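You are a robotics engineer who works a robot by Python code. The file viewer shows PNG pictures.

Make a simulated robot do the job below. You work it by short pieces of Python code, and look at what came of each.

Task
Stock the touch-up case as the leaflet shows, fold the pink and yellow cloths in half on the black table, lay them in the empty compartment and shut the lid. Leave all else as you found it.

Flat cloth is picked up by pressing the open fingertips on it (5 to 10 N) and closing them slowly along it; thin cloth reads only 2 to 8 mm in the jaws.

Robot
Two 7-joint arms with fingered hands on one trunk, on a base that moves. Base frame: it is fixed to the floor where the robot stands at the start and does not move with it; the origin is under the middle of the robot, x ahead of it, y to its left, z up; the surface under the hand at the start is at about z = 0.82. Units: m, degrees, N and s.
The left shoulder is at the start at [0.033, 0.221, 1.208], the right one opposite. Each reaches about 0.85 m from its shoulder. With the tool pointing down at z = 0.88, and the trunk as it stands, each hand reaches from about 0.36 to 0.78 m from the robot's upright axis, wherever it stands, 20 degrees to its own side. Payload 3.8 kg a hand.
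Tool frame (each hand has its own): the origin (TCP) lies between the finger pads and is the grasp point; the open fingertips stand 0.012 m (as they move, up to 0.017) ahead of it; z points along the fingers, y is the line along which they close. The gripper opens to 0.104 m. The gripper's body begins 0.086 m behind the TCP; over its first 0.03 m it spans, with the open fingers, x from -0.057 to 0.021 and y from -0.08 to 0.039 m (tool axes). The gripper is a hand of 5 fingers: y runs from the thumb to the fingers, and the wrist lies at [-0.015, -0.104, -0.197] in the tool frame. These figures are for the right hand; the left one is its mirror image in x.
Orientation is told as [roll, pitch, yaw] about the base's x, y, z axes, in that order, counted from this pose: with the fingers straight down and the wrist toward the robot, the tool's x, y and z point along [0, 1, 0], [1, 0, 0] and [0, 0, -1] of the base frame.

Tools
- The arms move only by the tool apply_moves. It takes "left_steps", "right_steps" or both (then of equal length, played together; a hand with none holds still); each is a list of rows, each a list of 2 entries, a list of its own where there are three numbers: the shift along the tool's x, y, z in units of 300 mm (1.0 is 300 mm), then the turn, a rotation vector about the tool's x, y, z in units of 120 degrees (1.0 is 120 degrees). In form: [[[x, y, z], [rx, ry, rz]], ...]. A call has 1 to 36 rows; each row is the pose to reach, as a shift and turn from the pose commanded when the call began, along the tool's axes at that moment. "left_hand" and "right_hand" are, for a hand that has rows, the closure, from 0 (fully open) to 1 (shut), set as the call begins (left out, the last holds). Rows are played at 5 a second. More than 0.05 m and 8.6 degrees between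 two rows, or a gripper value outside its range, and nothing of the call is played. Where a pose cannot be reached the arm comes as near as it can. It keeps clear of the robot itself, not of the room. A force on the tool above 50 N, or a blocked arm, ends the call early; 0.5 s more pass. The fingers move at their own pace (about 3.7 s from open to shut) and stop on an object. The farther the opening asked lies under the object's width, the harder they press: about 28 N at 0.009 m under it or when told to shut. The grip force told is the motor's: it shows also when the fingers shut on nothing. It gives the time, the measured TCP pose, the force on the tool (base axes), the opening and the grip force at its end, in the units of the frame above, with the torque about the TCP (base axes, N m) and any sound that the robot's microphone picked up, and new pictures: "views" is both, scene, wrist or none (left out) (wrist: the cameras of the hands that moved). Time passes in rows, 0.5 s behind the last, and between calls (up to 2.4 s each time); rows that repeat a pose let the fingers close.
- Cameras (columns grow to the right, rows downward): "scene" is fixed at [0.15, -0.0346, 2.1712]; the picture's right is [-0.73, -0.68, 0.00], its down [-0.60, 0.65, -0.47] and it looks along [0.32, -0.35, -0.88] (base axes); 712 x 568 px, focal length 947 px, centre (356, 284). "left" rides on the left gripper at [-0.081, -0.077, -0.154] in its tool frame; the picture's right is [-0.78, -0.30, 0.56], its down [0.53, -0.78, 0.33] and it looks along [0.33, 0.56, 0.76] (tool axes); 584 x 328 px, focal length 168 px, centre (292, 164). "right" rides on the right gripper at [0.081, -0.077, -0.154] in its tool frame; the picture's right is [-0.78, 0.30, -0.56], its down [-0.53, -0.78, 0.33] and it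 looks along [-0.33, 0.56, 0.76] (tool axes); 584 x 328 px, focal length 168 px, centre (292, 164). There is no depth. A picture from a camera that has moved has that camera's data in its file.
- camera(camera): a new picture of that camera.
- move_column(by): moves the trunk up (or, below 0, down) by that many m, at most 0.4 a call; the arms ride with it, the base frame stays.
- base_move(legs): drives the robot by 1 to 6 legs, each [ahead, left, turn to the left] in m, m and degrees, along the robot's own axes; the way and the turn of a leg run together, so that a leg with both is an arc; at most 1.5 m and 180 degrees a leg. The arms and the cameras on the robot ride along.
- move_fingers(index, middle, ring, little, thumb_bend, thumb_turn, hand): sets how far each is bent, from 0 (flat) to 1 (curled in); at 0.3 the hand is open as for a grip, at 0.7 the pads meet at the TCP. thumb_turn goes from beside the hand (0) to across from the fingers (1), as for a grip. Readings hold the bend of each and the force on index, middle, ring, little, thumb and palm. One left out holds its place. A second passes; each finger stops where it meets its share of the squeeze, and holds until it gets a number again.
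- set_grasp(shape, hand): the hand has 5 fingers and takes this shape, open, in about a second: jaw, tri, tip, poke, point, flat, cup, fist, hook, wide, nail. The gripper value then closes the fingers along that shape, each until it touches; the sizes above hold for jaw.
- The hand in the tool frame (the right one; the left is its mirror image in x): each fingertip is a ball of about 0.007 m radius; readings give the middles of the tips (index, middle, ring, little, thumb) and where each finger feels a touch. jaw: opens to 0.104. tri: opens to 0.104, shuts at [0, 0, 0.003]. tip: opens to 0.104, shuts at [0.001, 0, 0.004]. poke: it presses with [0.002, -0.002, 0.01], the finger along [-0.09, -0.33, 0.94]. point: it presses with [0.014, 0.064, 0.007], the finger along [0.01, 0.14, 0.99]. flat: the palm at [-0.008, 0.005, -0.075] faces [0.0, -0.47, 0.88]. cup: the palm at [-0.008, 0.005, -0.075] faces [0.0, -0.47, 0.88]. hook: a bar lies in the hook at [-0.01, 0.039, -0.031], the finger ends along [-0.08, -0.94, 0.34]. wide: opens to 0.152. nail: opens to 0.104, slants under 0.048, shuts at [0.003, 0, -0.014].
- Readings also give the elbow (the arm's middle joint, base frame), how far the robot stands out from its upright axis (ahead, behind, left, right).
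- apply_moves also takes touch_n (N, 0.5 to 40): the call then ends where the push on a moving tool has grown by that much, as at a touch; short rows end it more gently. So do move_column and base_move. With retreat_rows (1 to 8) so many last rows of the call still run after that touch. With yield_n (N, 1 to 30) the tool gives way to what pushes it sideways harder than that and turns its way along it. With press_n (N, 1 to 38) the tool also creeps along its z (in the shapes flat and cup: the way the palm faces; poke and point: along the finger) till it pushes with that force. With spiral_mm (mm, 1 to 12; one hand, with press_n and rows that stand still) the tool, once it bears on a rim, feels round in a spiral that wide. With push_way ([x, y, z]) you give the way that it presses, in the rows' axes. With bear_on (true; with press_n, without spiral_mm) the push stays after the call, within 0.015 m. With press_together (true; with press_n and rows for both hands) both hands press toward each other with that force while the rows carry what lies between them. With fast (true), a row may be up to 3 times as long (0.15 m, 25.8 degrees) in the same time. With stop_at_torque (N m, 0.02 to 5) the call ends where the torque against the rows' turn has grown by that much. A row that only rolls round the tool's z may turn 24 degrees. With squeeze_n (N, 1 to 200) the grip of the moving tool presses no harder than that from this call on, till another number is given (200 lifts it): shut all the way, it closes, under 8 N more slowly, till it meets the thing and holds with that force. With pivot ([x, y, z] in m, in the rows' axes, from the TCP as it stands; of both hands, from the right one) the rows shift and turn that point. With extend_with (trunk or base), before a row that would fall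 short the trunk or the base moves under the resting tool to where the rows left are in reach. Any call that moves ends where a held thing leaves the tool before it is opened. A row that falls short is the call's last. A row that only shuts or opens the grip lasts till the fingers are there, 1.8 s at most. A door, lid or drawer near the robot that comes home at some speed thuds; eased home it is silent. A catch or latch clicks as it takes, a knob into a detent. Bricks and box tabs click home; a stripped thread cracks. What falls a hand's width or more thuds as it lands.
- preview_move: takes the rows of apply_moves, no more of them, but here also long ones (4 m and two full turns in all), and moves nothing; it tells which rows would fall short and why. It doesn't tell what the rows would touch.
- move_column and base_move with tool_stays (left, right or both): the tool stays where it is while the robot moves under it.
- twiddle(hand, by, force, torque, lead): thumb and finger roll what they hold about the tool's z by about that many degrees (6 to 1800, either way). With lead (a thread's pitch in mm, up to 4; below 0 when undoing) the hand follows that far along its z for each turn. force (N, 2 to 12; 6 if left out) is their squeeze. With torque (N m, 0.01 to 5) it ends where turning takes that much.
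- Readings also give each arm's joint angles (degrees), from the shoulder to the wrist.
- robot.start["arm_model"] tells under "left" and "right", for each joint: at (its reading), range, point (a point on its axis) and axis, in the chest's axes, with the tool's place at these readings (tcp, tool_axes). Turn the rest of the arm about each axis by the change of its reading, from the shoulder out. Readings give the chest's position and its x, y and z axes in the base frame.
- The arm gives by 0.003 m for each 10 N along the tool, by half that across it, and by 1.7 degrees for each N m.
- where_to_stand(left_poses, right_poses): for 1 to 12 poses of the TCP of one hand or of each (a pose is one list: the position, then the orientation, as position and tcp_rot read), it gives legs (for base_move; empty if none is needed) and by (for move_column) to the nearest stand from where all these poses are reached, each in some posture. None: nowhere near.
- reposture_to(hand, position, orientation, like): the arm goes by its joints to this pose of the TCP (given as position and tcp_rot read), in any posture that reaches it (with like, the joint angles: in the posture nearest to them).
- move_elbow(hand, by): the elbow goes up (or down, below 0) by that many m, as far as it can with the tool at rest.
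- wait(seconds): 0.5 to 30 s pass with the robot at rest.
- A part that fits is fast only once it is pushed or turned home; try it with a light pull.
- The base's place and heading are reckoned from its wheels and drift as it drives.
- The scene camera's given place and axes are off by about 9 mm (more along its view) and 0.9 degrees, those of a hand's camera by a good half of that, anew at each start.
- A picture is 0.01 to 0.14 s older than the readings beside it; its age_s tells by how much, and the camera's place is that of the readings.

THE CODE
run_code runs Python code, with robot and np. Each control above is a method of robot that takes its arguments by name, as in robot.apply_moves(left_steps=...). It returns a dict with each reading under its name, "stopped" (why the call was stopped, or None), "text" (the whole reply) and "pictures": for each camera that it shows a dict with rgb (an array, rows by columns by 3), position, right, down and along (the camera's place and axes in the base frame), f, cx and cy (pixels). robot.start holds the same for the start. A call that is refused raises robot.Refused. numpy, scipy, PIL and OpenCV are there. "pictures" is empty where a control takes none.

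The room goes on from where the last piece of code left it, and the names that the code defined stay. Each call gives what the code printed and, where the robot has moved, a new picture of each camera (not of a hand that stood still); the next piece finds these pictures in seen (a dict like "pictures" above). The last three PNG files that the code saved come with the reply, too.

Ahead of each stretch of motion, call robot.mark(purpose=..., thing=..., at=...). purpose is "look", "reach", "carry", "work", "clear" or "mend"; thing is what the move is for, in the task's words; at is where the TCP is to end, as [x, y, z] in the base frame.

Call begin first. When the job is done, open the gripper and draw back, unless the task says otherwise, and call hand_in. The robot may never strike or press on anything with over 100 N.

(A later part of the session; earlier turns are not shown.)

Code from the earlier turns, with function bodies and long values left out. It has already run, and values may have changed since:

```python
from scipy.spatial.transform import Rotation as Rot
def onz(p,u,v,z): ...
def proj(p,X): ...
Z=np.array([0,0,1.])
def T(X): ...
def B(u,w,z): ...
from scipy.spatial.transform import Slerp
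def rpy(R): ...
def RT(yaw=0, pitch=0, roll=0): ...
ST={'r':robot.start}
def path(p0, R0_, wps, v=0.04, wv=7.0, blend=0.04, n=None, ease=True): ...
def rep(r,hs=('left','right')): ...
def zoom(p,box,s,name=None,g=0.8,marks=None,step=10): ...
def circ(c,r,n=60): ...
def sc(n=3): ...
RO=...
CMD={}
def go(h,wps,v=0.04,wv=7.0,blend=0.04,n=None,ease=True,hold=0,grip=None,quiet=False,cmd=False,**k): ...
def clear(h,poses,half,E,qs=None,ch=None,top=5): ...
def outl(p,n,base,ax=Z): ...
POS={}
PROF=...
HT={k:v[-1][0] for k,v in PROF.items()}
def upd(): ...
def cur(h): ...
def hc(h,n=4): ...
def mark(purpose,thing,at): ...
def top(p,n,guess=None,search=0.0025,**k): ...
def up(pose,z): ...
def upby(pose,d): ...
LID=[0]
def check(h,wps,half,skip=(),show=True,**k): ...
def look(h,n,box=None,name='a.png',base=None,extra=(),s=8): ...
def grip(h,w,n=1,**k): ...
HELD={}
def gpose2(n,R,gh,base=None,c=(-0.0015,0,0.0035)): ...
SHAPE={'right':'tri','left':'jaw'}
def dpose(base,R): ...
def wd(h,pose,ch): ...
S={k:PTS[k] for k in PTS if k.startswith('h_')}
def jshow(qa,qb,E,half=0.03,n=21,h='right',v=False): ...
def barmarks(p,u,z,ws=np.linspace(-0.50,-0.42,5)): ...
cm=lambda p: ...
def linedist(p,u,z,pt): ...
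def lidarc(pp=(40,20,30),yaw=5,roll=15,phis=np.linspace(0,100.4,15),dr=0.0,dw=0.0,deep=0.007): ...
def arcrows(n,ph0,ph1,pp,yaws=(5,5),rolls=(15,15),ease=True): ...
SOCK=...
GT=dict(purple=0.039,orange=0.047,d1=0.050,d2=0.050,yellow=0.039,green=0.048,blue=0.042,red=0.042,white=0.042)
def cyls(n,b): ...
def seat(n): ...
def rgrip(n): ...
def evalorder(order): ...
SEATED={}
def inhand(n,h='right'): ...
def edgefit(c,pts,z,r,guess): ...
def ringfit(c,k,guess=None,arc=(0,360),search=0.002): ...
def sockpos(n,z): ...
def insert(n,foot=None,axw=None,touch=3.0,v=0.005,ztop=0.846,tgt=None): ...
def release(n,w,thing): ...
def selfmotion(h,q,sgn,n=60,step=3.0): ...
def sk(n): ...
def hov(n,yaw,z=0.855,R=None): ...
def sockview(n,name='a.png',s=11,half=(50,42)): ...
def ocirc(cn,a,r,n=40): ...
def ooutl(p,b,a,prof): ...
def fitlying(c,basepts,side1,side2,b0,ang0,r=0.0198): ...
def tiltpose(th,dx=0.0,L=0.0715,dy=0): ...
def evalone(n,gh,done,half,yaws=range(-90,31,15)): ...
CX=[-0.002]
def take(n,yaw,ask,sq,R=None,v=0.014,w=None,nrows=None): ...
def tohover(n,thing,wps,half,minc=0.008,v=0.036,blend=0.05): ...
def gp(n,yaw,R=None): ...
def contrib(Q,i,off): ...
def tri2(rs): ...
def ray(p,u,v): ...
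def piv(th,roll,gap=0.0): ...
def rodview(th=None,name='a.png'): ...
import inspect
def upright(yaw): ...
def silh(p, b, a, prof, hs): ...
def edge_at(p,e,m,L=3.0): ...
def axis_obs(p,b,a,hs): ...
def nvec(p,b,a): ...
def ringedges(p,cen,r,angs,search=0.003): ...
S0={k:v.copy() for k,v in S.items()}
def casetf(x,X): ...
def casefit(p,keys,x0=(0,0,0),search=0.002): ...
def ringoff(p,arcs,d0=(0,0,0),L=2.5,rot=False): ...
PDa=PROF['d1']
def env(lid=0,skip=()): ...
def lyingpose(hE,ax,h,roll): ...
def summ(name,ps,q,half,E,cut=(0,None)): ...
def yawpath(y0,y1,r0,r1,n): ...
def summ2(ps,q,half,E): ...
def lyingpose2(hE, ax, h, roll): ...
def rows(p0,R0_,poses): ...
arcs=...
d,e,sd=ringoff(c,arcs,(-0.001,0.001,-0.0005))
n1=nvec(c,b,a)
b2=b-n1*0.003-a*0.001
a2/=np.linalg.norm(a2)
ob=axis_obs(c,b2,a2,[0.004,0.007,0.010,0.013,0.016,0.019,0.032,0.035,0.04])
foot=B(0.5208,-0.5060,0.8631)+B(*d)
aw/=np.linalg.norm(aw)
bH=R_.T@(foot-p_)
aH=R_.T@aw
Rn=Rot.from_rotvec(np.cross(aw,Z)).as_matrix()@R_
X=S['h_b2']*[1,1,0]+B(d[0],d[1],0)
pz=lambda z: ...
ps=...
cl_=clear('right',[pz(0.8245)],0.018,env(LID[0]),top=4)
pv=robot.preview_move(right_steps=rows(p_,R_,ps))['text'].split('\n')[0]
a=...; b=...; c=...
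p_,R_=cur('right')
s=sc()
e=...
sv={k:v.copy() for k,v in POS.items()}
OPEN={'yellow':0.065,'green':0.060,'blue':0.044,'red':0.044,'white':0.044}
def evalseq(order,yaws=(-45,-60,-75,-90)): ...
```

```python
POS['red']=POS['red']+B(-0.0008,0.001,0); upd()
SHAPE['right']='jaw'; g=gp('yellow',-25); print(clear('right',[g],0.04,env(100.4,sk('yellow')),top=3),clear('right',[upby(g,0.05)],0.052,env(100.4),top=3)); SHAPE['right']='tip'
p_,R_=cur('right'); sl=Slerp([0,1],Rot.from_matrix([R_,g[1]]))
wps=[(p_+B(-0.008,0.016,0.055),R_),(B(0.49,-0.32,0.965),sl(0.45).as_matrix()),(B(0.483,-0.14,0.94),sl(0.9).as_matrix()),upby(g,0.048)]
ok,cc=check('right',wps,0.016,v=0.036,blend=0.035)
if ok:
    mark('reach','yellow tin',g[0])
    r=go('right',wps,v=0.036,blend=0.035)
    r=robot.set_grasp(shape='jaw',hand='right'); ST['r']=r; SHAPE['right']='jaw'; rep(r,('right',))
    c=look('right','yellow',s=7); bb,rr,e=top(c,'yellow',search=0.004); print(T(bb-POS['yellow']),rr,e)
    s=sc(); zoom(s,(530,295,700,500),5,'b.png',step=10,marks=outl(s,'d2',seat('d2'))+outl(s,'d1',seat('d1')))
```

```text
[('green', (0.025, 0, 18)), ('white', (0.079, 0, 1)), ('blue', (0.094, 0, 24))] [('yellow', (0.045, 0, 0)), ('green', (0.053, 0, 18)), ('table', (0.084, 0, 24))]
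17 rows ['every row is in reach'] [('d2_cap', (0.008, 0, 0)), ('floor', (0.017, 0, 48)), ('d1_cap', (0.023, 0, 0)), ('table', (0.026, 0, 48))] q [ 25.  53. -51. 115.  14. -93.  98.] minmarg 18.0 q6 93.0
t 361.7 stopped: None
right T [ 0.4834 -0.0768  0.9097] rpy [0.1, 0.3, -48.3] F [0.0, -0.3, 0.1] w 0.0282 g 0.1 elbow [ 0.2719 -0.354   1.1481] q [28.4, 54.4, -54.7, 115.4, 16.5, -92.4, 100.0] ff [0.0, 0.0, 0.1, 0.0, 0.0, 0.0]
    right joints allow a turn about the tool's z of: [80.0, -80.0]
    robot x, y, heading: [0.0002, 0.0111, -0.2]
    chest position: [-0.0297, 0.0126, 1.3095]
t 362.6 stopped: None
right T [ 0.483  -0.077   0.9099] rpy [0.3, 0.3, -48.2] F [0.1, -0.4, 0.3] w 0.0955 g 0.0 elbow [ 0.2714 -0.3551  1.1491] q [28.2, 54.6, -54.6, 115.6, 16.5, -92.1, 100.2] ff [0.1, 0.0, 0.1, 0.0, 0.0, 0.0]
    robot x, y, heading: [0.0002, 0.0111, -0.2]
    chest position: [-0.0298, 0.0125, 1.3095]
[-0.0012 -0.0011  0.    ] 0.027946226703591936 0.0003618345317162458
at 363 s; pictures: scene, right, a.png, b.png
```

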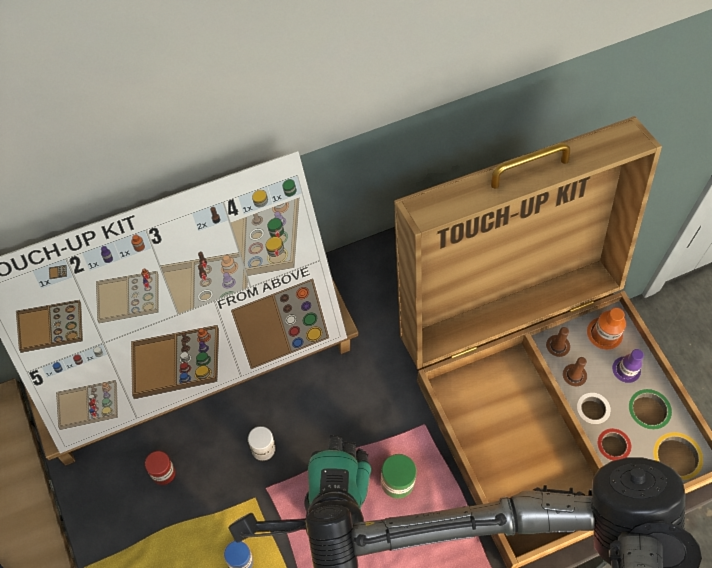

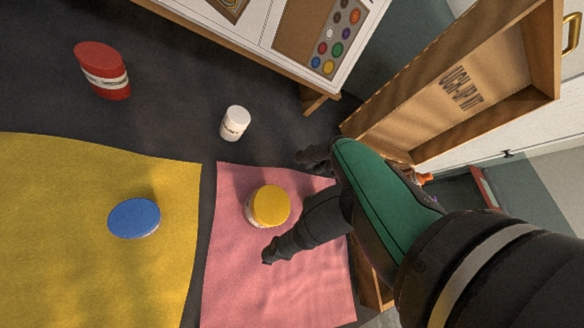

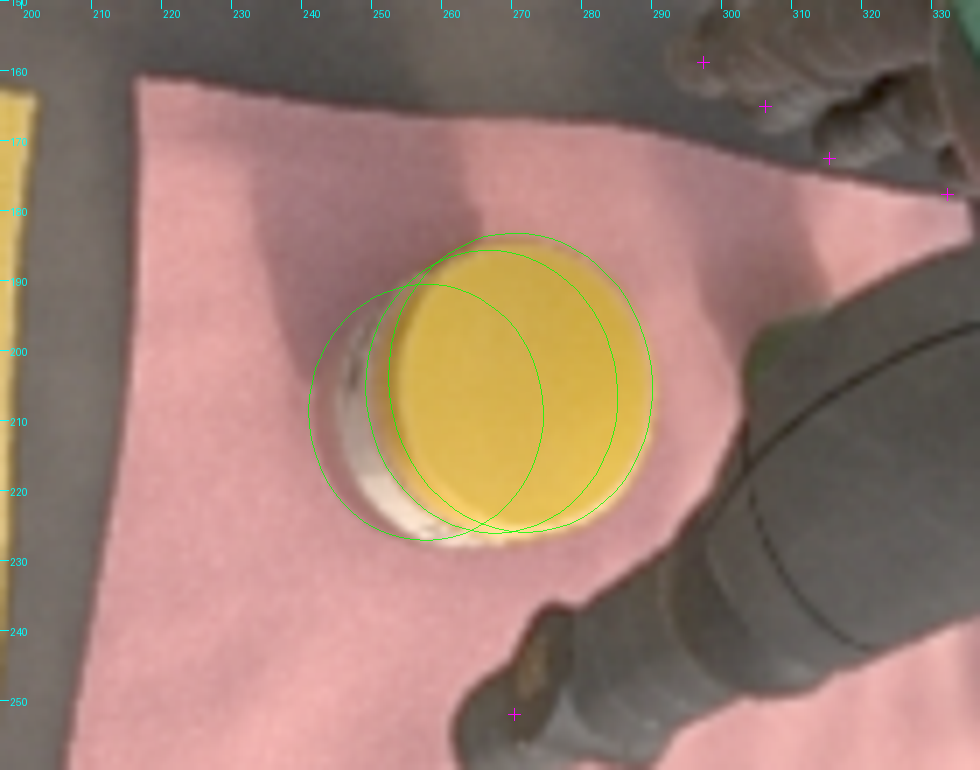

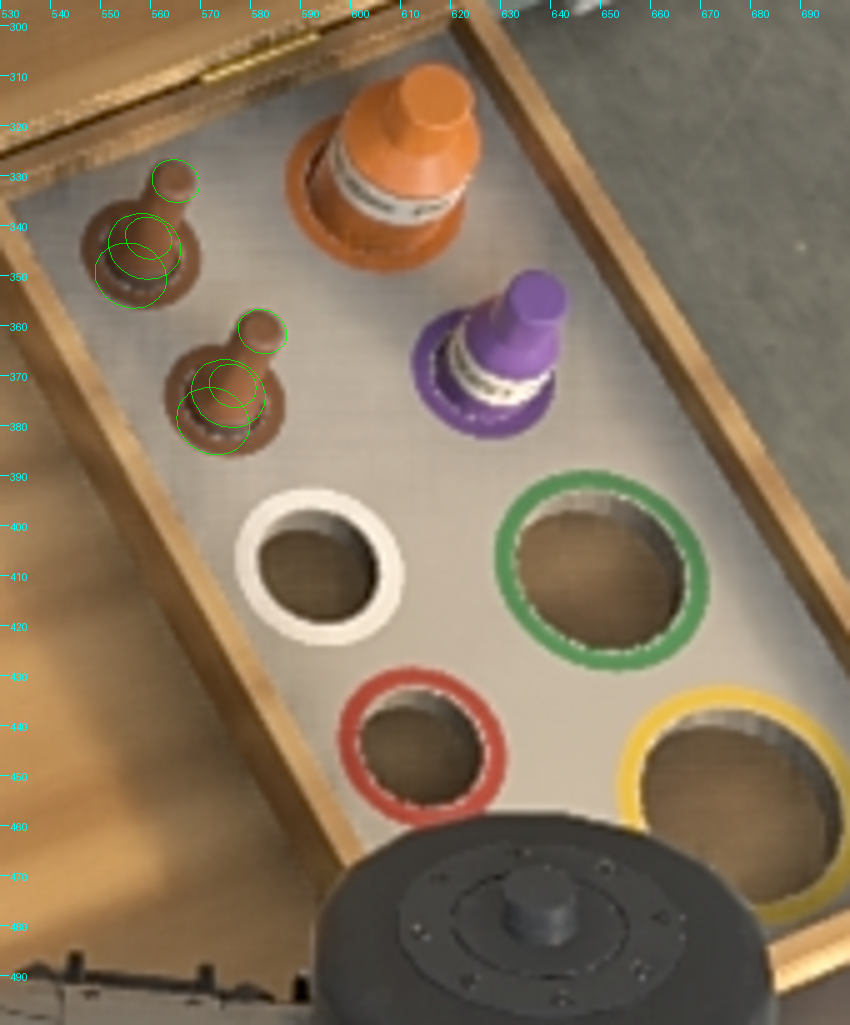

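```python
POS['yellow']=bb.copy(); upd()
c=take('yellow',-25,0.0425,13,w=0.074)
```

```text
t 364.6 stopped: None
right T [ 0.4821 -0.0785  0.8588] rpy [-0.2, 0.0, -48.2] F [0.3, -0.5, 0.1] w 0.0744 g 0.1 elbow [ 0.2661 -0.3454  1.135 ] q [26.5, 51.6, -58.6, 108.7, 11.9, -86.7, 102.5] ff [0.0, 0.0, 0.1, 0.0, 0.0, 0.0]
    right joints allow a turn about the tool's z of: [90.0, -70.0]
    robot x, y, heading: [0.0002, 0.0111, -0.2]
    chest position: [-0.0298, 0.0126, 1.31]
t 366.0 None w 0.0474 g 13.2 ff [6.5, 4.0, 0.0, 0.0, 10.9, 0.0] F [0.1, -0.9, 0.8] [[0.0058, 0.0331, 0.0041], [-0.0107, 0.0312, 0.0035], [-0.0268, 0.0266, 0.0009], [-0.0434, 0.0293, -0.0119], [-0.0006, -0.0306, 0.0025]]
touch [[0.0051, 0.0281, 0.0045], [-0.0093, 0.0288, 0.0038], None, None, [-0.0005, -0.0254, 0.0043]] circle [0.0011 0.0014 0.032 ]
[-0.0019  0.0003  0.0431]
top in hand [-0.0026  0.0019 -0.0039] 0.0277 0.0005
at 366 s; pictures: scene, right, a.png
```

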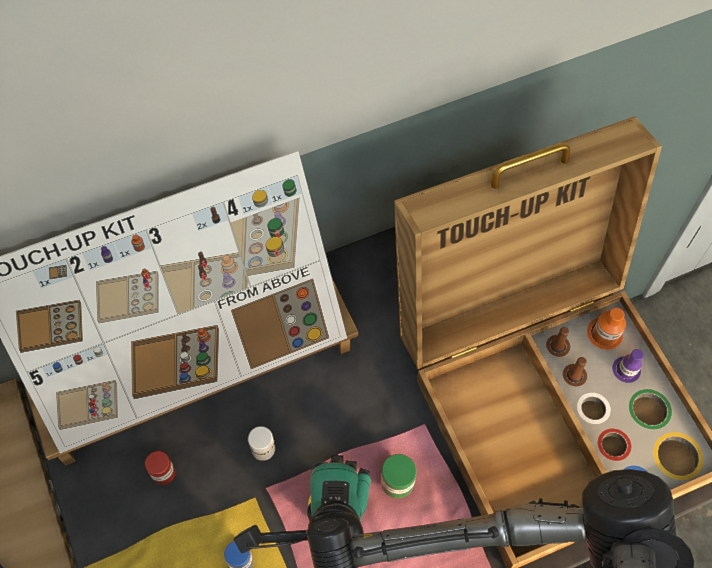

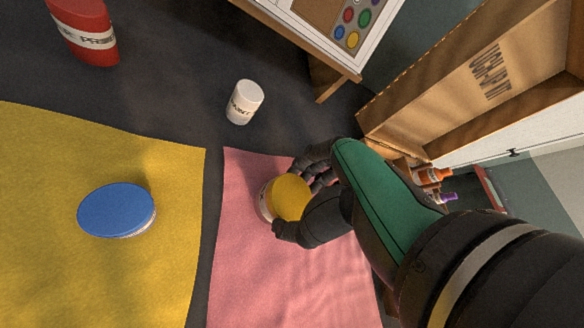

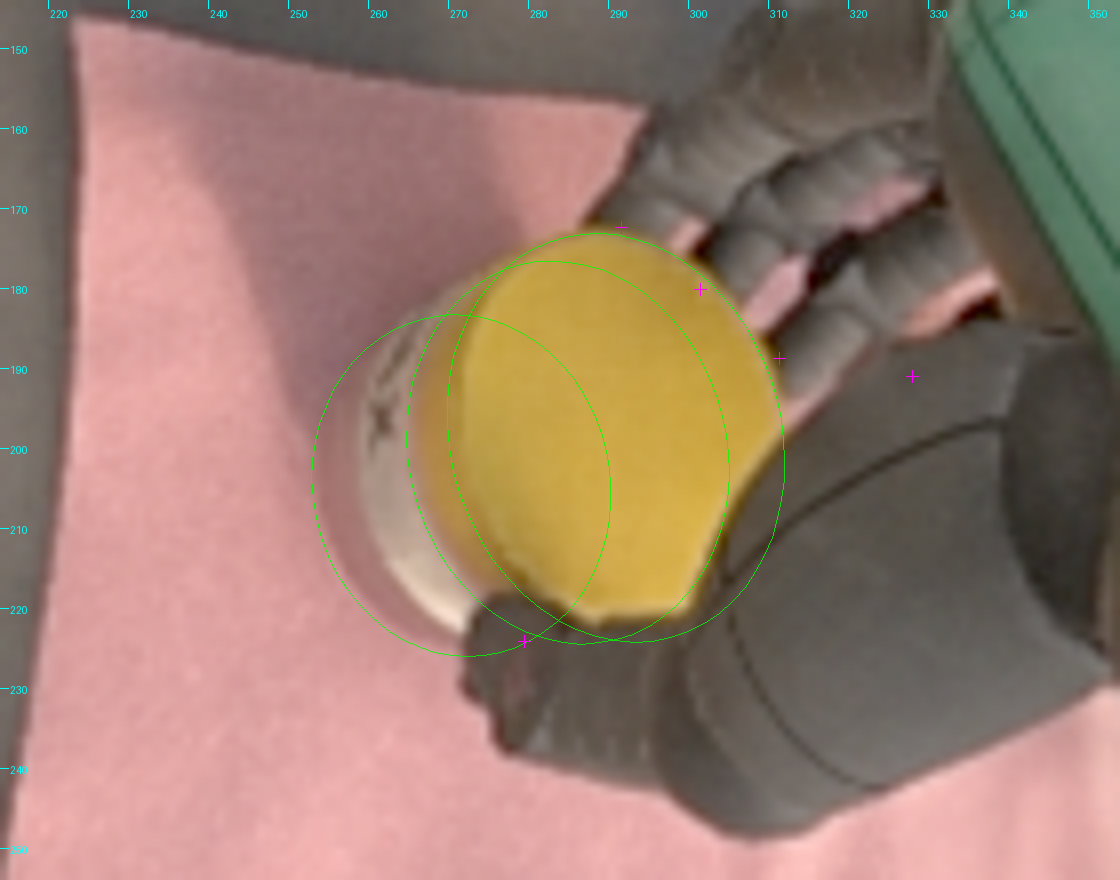

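```python
HELD['right']=('yellow',np.array([-0.0022,0.0012,0.0431]),HELD['right'][2]); SO=np.array([0.001,0.0])
p_,R_=cur('right'); h2=hov('yellow',-60,0.848); sl=Slerp([0,1],Rot.from_matrix([R_,h2[1]]))
wps=[(p_+B(-0.015,0,0.05),R_),(B(0.40,-0.22,0.925),sl(0.35).as_matrix()),(B(0.37,-0.42,0.918),sl(0.75).as_matrix()),up(h2,0.912),h2]
c=tohover('yellow','yellow tin',wps,0.025,minc=0.008,v=0.03,blend=0.04)
```

```text
22 rows ['every row is in reach'] [('green', (0.016, 5, 55)), ('cF', (0.017, 21, 52)), ('div', (0.022, 16, 49)), ('cR', (0.025, 21, 54))] q [ 10. 114. -85. 106.  16. -30. 154.] minmarg 7.0 q6 93.0
seated [('cR', (0.009, 0, 12)), ('cF', (0.017, 0, 60)), ('div', (0.061, 0, 24))]
t 370.9 stopped: None
right T [ 0.3554 -0.5713  0.8896] rpy [0.2, 0.1, -82.7] F [0.4, -0.5, -0.4] w 0.0471 g 13.4 elbow [ 0.1897 -0.4496  1.3991] q [9.1, 113.5, -84.6, 105.4, 15.0, -29.3, 155.0] ff [6.4, 3.8, 0.0, 0.0, 10.8, 0.0]
    right joints allow a turn about the tool's z of: [130.0, -40.0]
    robot x, y, heading: [0.0002, 0.0111, -0.2]
    chest position: [-0.0298, 0.0126, 1.31]
[[0.0042, 0.0278, 0.0053], [-0.0095, 0.0287, 0.0041], None, None, [0.0, -0.0264, 0.0043]] circle [0.0011 0.0009 0.0325]
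h_b1 [115.  72.] [-0.0005  0.0023] 0.00012
h_b2 [140. 113.] [0.0002 0.002 ] 0.00013
h_blue [224. 255.] [-0.0003  0.0011] 0.00021
h_green [243. 159.] [0.0009 0.001 ] 0.0005
h_orange [193.  76.] [0.0009 0.0022] 0.00045
h_purple [217. 116.] [0.0004 0.0021] 0.00032
h_red [196. 207.] [0.0003 0.0014] 0.00013
h_white [167. 159.] [0.0003 0.0016] 8e-05
h_yellow [272. 207.] [0.0002 0.0004] 0.00086
base [ 0.3546 -0.5768  0.8465] socket [ 0.352  -0.5762  0.839 ]
at 371 s; pictures: scene, right, a.png
```

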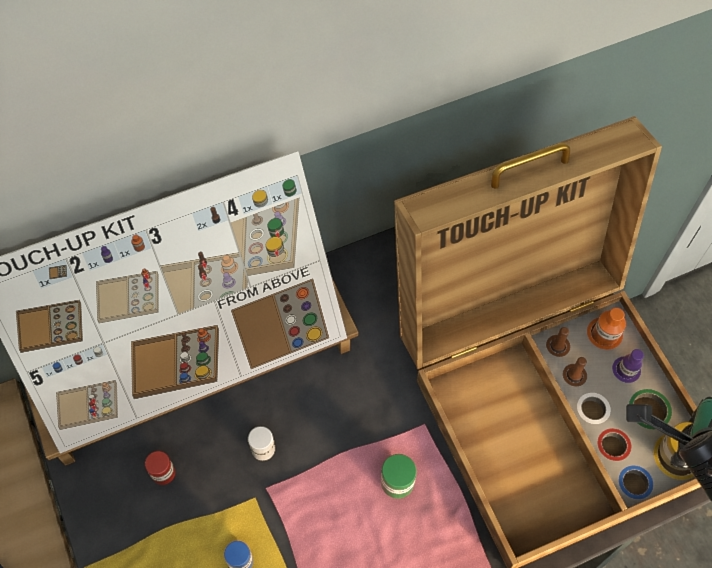

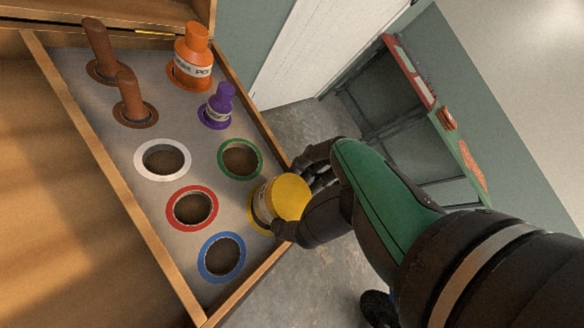

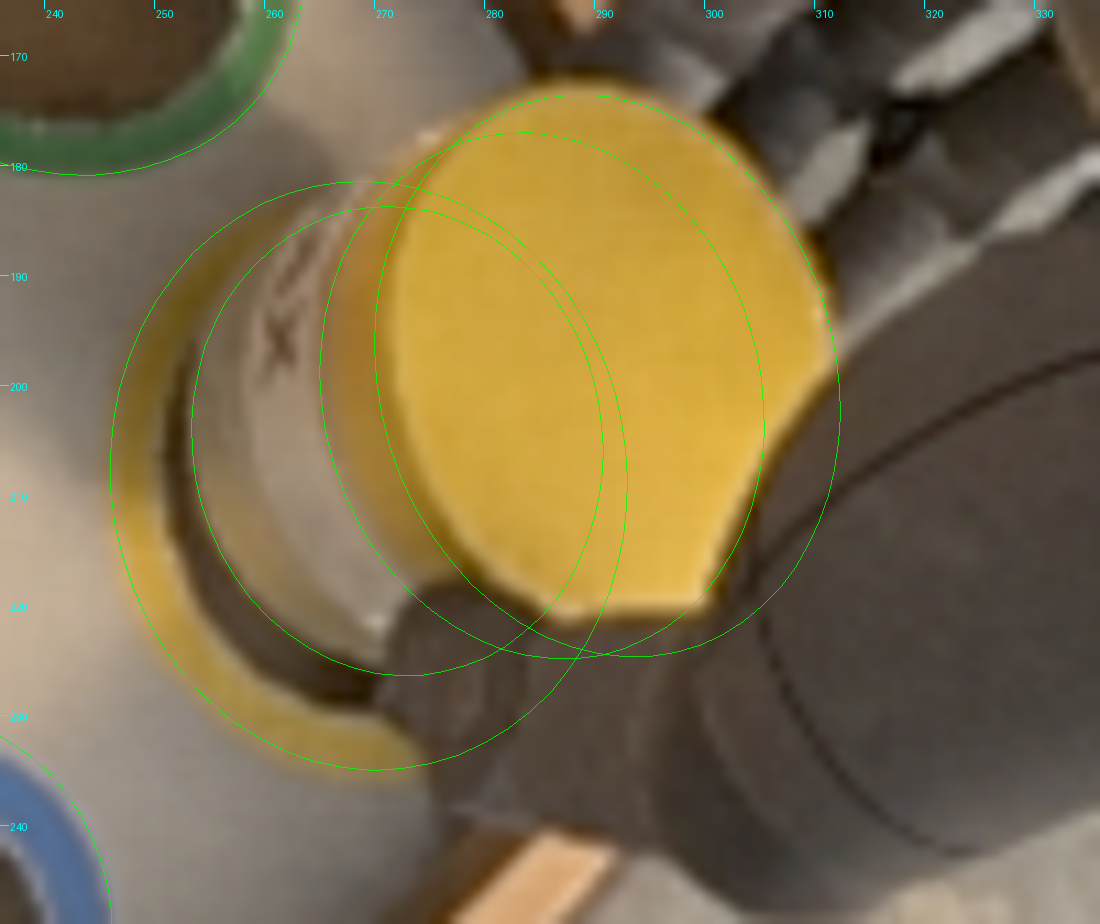

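```python
SO=np.array([0.0001,0.0009])
b=insert('yellow',touch=3.0,v=0.005,ztop=0.845)
```

```text
t 372.3 stopped: stopped in row 5 (right hand): the force on the tool changed by as much as was asked; the commanded pose now lies on the row's line, as far along as the tool got
right T [ 0.3529 -0.5697  0.8803] rpy [-0.2, -0.1, -82.7] F [0.1, -0.7, -0.9] w 0.0474 g 12.6 elbow [ 0.1915 -0.451   1.3909] q [9.4, 112.0, -85.1, 105.0, 14.3, -30.7, 155.3] ff [6.9, 4.9, 0.0, 0.0, 10.9, 0.1]
    right joints allow a turn about the tool's z of: [130.0, -30.0]
    robot x, y, heading: [0.0003, 0.011, -0.2]
    chest position: [-0.0294, 0.0121, 1.31]
    stopped in row 5 (right hand): the force on the tool changed by as much as was asked; the commanded pose now lies on the row's line, as far along as the tool got
foot at [ 0.3519 -0.5755  0.8372] socket [ 0.3511 -0.5753] [[0.0036, 0.0283, 0.0037], [-0.0088, 0.0281, 0.0042], None, None, [-0.001, -0.0259, 0.0032]]
at 372 s; pictures: scene, right, a.png
```

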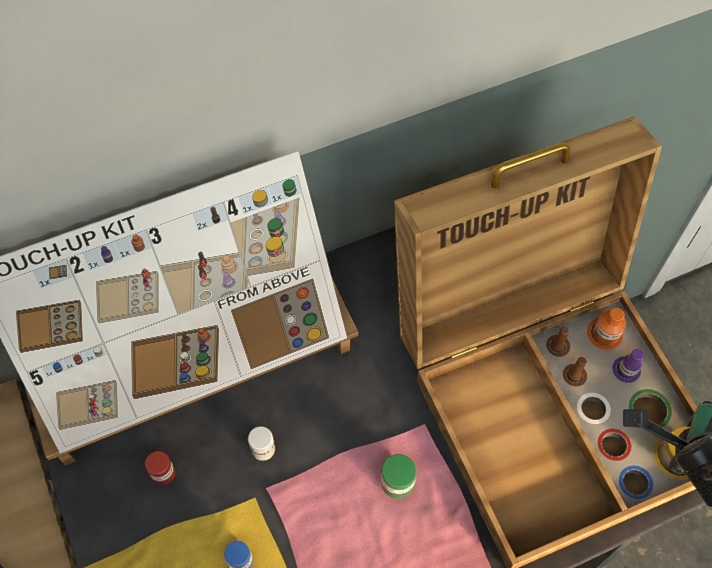

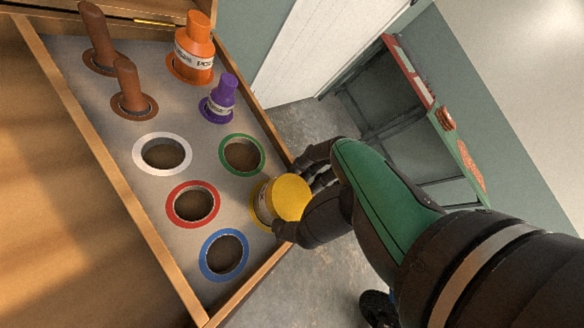

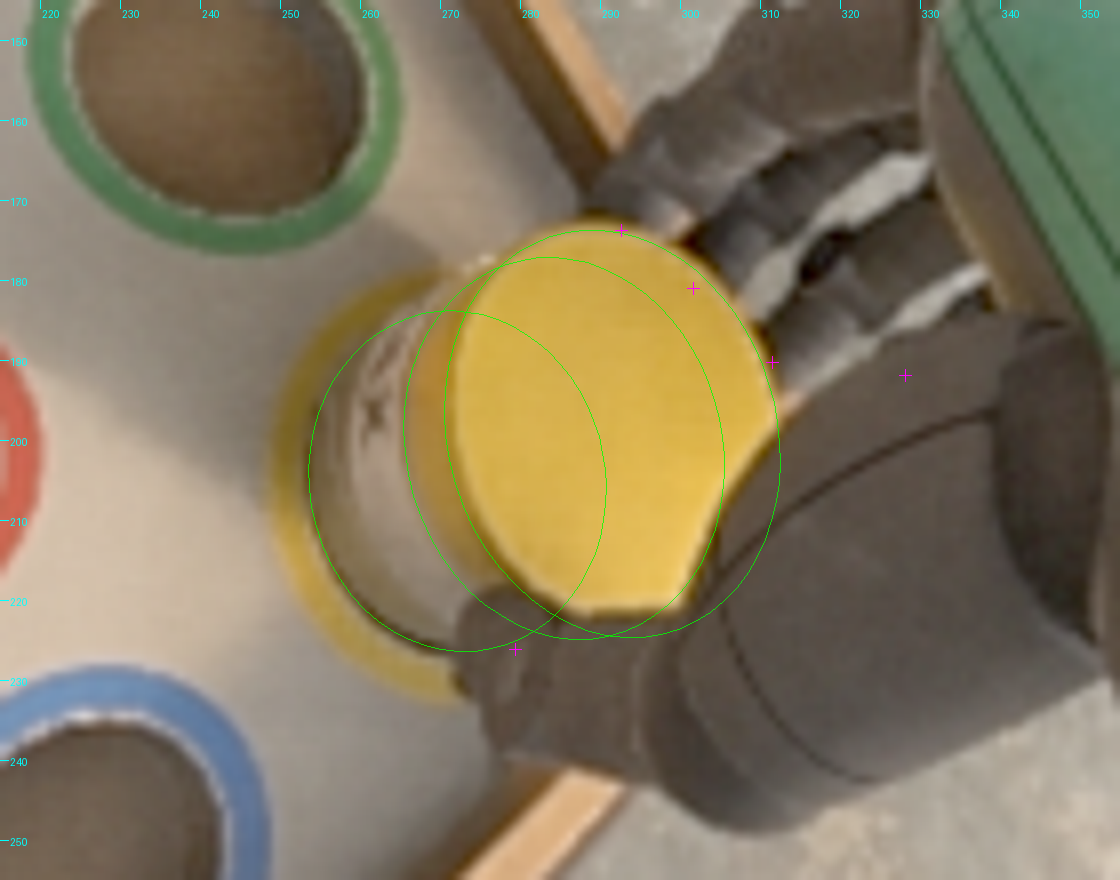

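```python
p_,R_=cur('right')
r=go('right',[(p_+B(-0.0005,0.0002,-0.017),R_)],v=0.004,ease=False,touch_n=4.0)
p_,R_=cur('right'); b=p_+R_@HELD['right'][1]; print(T(b),r.get('right_touch')); c=look('right','yellow',base=b)
```

```text
t 374.1 stopped: stopped in row 5 (right hand): the force on the tool changed by as much as was asked; the commanded pose now lies on the row's line, as far along as the tool got
right T [ 0.352  -0.5699  0.8677] rpy [-0.2, -0.1, -82.7] F [0.2, -0.6, 0.0] w 0.0474 g 13.3 elbow [ 0.1941 -0.4544  1.3788] q [9.8, 109.6, -85.8, 103.1, 13.3, -31.2, 156.0] ff [6.9, 5.0, 0.0, 0.0, 11.1, 0.1]
    right joints allow a turn about the tool's z of: [140.0, -30.0]
    robot x, y, heading: [0.0002, 0.0111, -0.2]
    chest position: [-0.0297, 0.0126, 1.31]
    stopped in row 5 (right hand): the force on the tool changed by as much as was asked; the commanded pose now lies on the row's line, as far along as the tool got
[ 0.351  -0.5757  0.8246] [[0.0034, 0.0281, 0.0041], [-0.009, 0.0273, 0.0042], None, None, [-0.0005, -0.0251, 0.0035]]
at 374 s; pictures: scene, right, a.png
```

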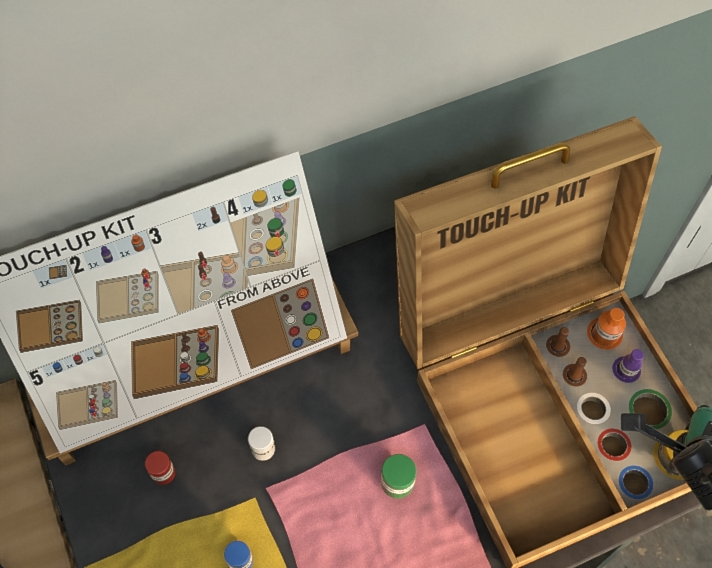

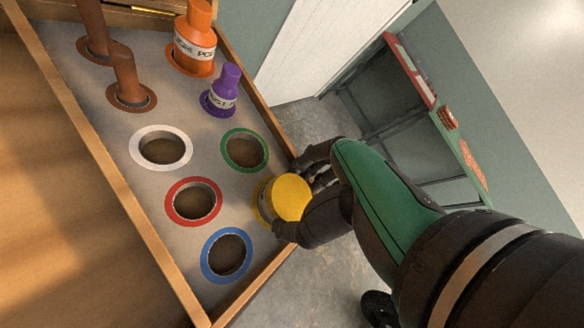

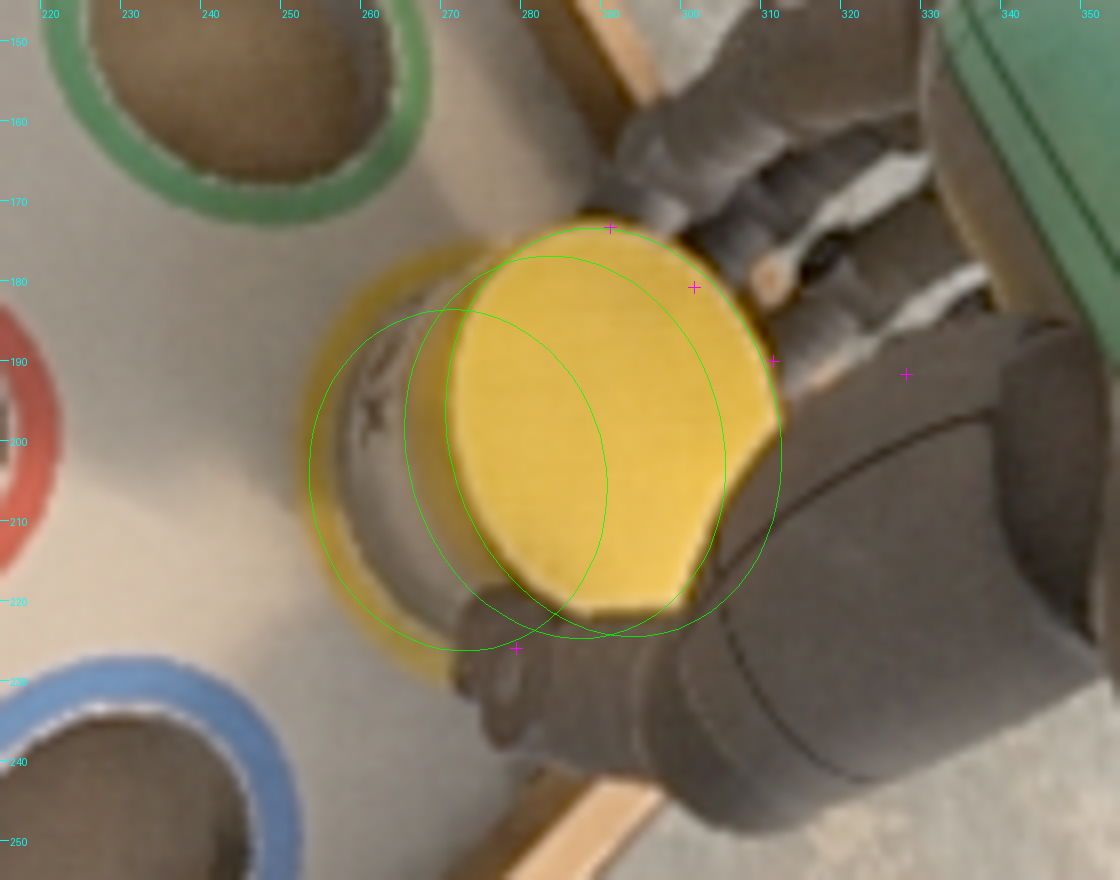

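```python
def nextitem(prev,pthing,n,thing,yaw,wopen,mids,hz=0.045,rise=0.045):
    release(prev,wopen,pthing)
    p_,R_=cur('right'); g=gp(n,yaw); sl=Slerp([0,1],Rot.from_matrix([R_,g[1]]))
    wps=[(p_+Z*rise,R_)]+[(B(*m[:3]),sl(m[3]).as_matrix()) for m in mids]+[upby(g,hz)]
    ok,cc=check('right',wps,wopen/2,skip=(prev,),v=0.036,blend=0.035)
    print('at grip',clear('right',[g],0.033,env(100.4,sk(n)),top=3))
    if not ok: return None
    mark('reach',thing,g[0]); r=go('right',wps,v=0.036,blend=0.035)
    c=look('right',n,s=7); bb,rr,e=top(c,n,search=0.004); print(T(bb-POS[n]),round(rr,4),round(e,5))
    s=sc(); zoom(s,(530,295,712,520),5,'b.png',step=10,marks=outl(s,prev,seat(prev)))
    return bb
bb=nextitem('yellow','yellow tin','green','green jar',-25,0.066,[(0.40,-0.42,0.93,0.4),(0.47,-0.24,0.93,0.85)])
```

```text
t 375.5 None w 0.0682 g 0.0 ff [0.0, 0.0, 0.0, 0.1, 0.0, 0.0] F [0.1, -0.4, 0.2] [[0.0057, 0.0398, 0.0042], [-0.0112, 0.0402, 0.0044], [-0.0269, 0.0413, 0.0015], [-0.0433, 0.0419, -0.0118], [-0.0002, -0.0403, 0.0028]]
15 rows ['every row is in reach'] [('cR', (0.022, 0, 12)), ('cF', (0.027, 0, 24)), ('foam', (0.031, 0, 24)), ('green', (0.032, 14, 0))] q [ 15.  76. -46. 121.  23. -77. 102.] minmarg 15.0 q6 77.0
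at grip [('cL', (0.04, 0, 18)), ('cB', (0.098, 0, 13)), ('lidL', (0.102, 0, 15))]
t 378.8 stopped: None
right T [ 0.4866 -0.1858  0.913 ] rpy [-0.4, -0.1, -48.0] F [0.0, -0.5, 0.2] w 0.0682 g 0.1 elbow [ 0.2366 -0.4263  1.2199] q [13.2, 74.6, -43.6, 121.0, 21.9, -77.4, 100.9] ff [0.0, 0.0, 0.0, 0.0, 0.1, 0.1]
    right joints allow a turn about the tool's z of: [90.0, -60.0]
    robot x, y, heading: [0.0002, 0.0111, -0.2]
    chest position: [-0.0299, 0.0128, 1.3109]
[-0.0015 -0.      0.    ] 0.0235 0.00017
at 379 s; pictures: scene, right, a.png, b.png
```

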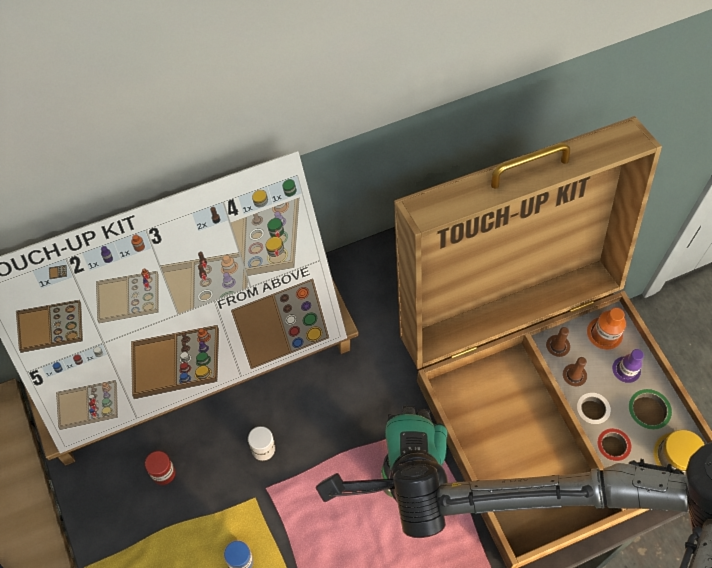

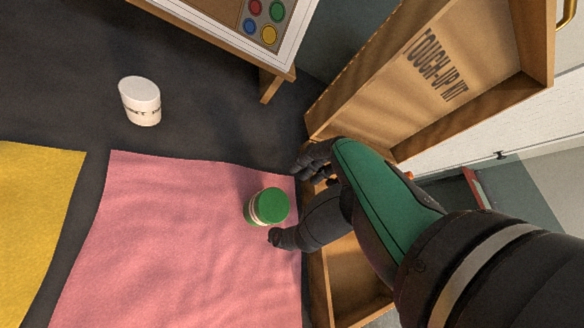

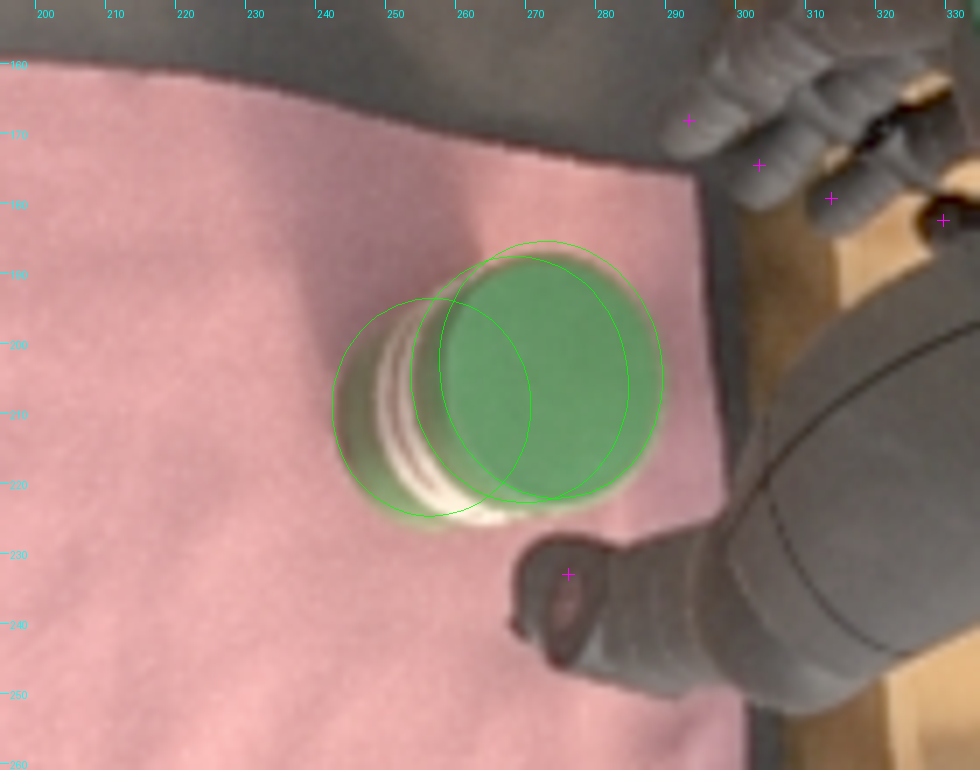

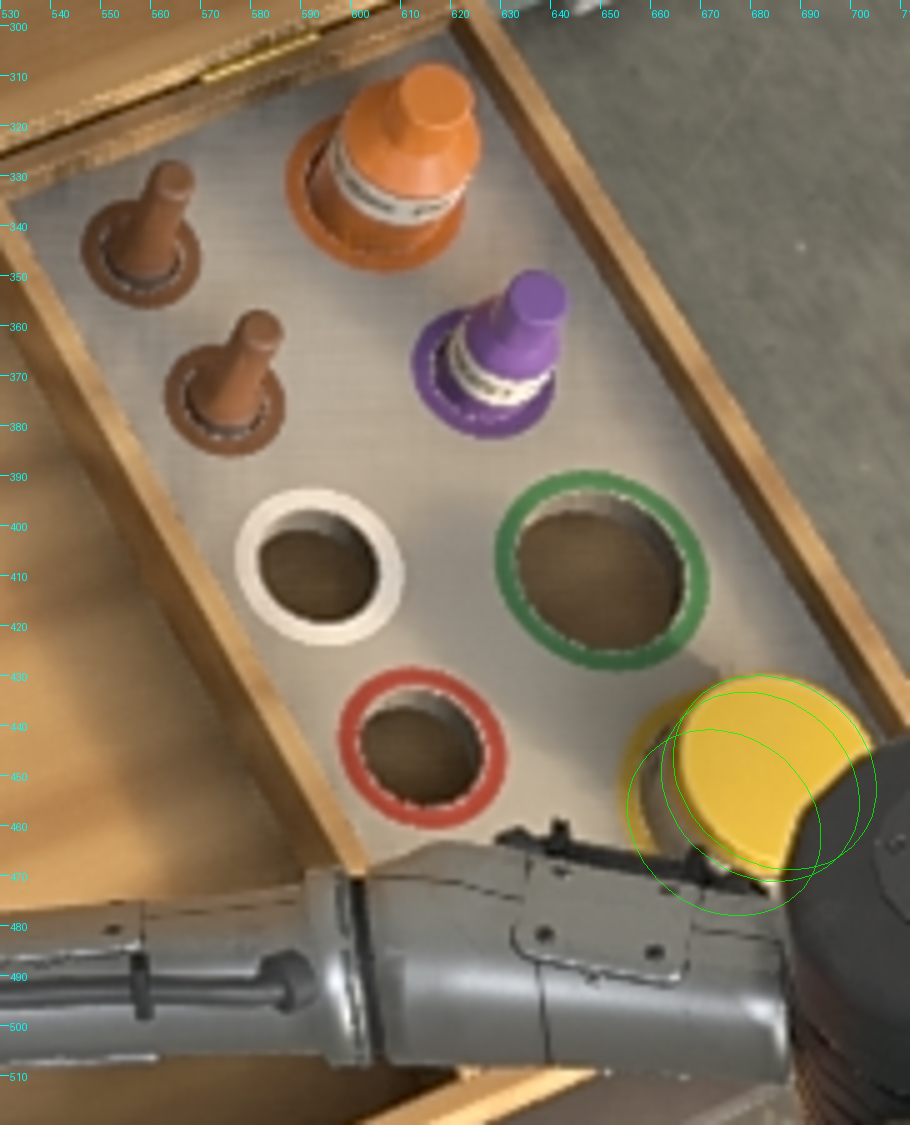

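```python
POS['green']=bb.copy(); upd()
c=take('green',-25,0.038,13)
```

```text
t 380.4 stopped: None
right T [ 0.4849 -0.1869  0.868 ] rpy [0.2, -0.1, -47.9] F [0.2, -0.6, 0.1] w 0.0682 g 0.0 elbow [ 0.2321 -0.4187  1.1969] q [10.9, 70.1, -46.0, 115.2, 16.1, -73.2, 102.5] ff [0.0, 0.0, 0.1, 0.0, 0.0, 0.0]
    right joints allow a turn about the tool's z of: [100.0, -60.0]
    robot x, y, heading: [0.0002, 0.0111, -0.2]
    chest position: [-0.03, 0.0127, 1.3109]
t 382.1 None w 0.0387 g 6.0 ff [4.9, 3.6, 0.1, 0.1, 8.1, 0.1] F [0.2, -1.0, 0.4] [[0.0062, 0.0276, 0.003], [-0.0103, 0.0274, 0.0038], [-0.0265, 0.0208, 0.0007], [-0.0426, 0.0231, -0.0122], [0.0007, -0.0287, 0.0023]]
touch [[0.005, 0.0226, 0.0047], [-0.009, 0.0224, 0.0028], None, None, [-0.0005, -0.0238, 0.0032]] circle [-0.0017 -0.      0.0288]
[-0.0021  0.0004  0.0524]
top in hand [-0.0021  0.0004 -0.0046] 0.0237 0.00051
at 382 s; pictures: scene, right, a.png
```

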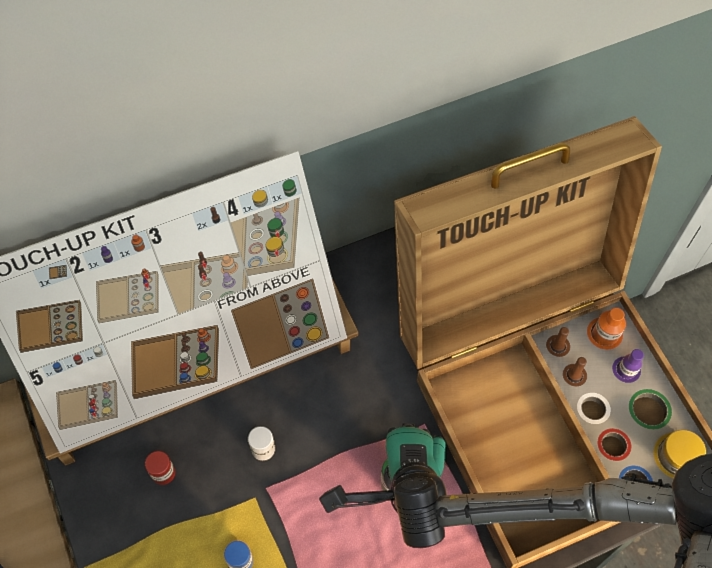

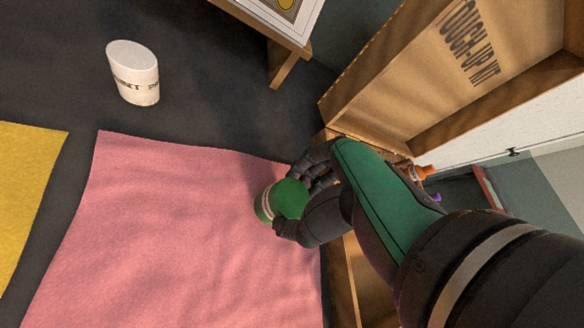

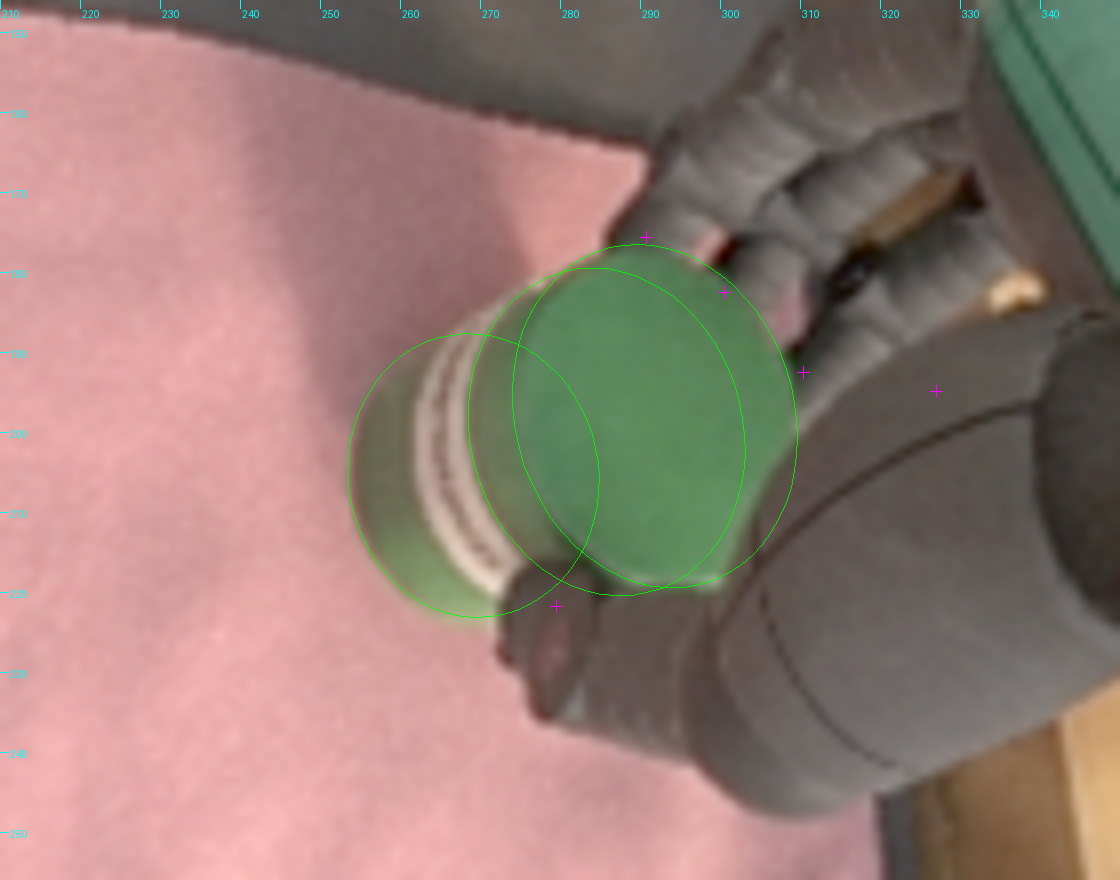

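```python
SO=np.array([0.0,0.001])
p_,R_=cur('right'); h2=hov('green',-60,0.849); sl=Slerp([0,1],Rot.from_matrix([R_,h2[1]]))
wps=[(p_+B(-0.005,0,0.058),R_),(B(0.44,-0.36,0.93),sl(0.5).as_matrix()),up(h2,0.925),h2]
c=tohover('green','green jar',wps,0.021,minc=0.008,v=0.028,blend=0.035)
```

```text
19 rows ['every row is in reach'] [('div', (0.024, 13, 50)), ('cL', (0.025, 5, 55)), ('yellow', (0.027, 18, 52)), ('cR', (0.028, 18, 54))] q [  2. 110. -69.  96.  38. -29. 133.] minmarg 17.0 q6 76.0
seated [('cR', (0.018, 0, 12)), ('yellow', (0.027, 0, 52)), ('purple', (0.029, 0, 0))]
t 386.5 stopped: None
right T [ 0.4285 -0.5717  0.8995] rpy [-0.1, 0.1, -83.0] F [0.1, -0.5, -1.0] w 0.0397 g 6.0 elbow [ 0.2098 -0.4456  1.3849] q [2.1, 110.3, -68.7, 96.4, 37.7, -28.8, 133.3] ff [3.4, 2.3, 0.0, 0.1, 5.3, 0.0]
    right joints allow a turn about the tool's z of: [120.0, -40.0]
    robot x, y, heading: [0.0002, 0.0111, -0.2]
    chest position: [-0.03, 0.0124, 1.3096]
[[0.0047, 0.0218, 0.0036], [-0.0091, 0.0212, 0.0041], None, None, [-0.0011, -0.0239, 0.0028]] circle [-0.0017 -0.0008  0.0295]
h_b1 [150. 134.] [-1.e-04  2.e-03] 0.00011
h_b2 [175. 174.] [0.     0.0017] 0.00015
h_blue [257. 310.] [-0.001   0.0005] 0.00022
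h_green [267. 205.] [-1.e-04  3.e-04] 0.00042
h_orange [218. 125.] [0.0009 0.0016] 0.00052
h_purple [242. 164.] [0.0004 0.0016] 0.00046
h_red [229. 264.] [-0.0004  0.0011] 0.00011
h_white [201. 218.] [-0.0002  0.0013] 8e-05
h_yellow [296. 252.] [-0.0003  0.0001] 0.00071
base [ 0.4272 -0.5766  0.8471] socket [ 0.4288 -0.5766  0.839 ]
at 386 s; pictures: scene, right, a.png
```

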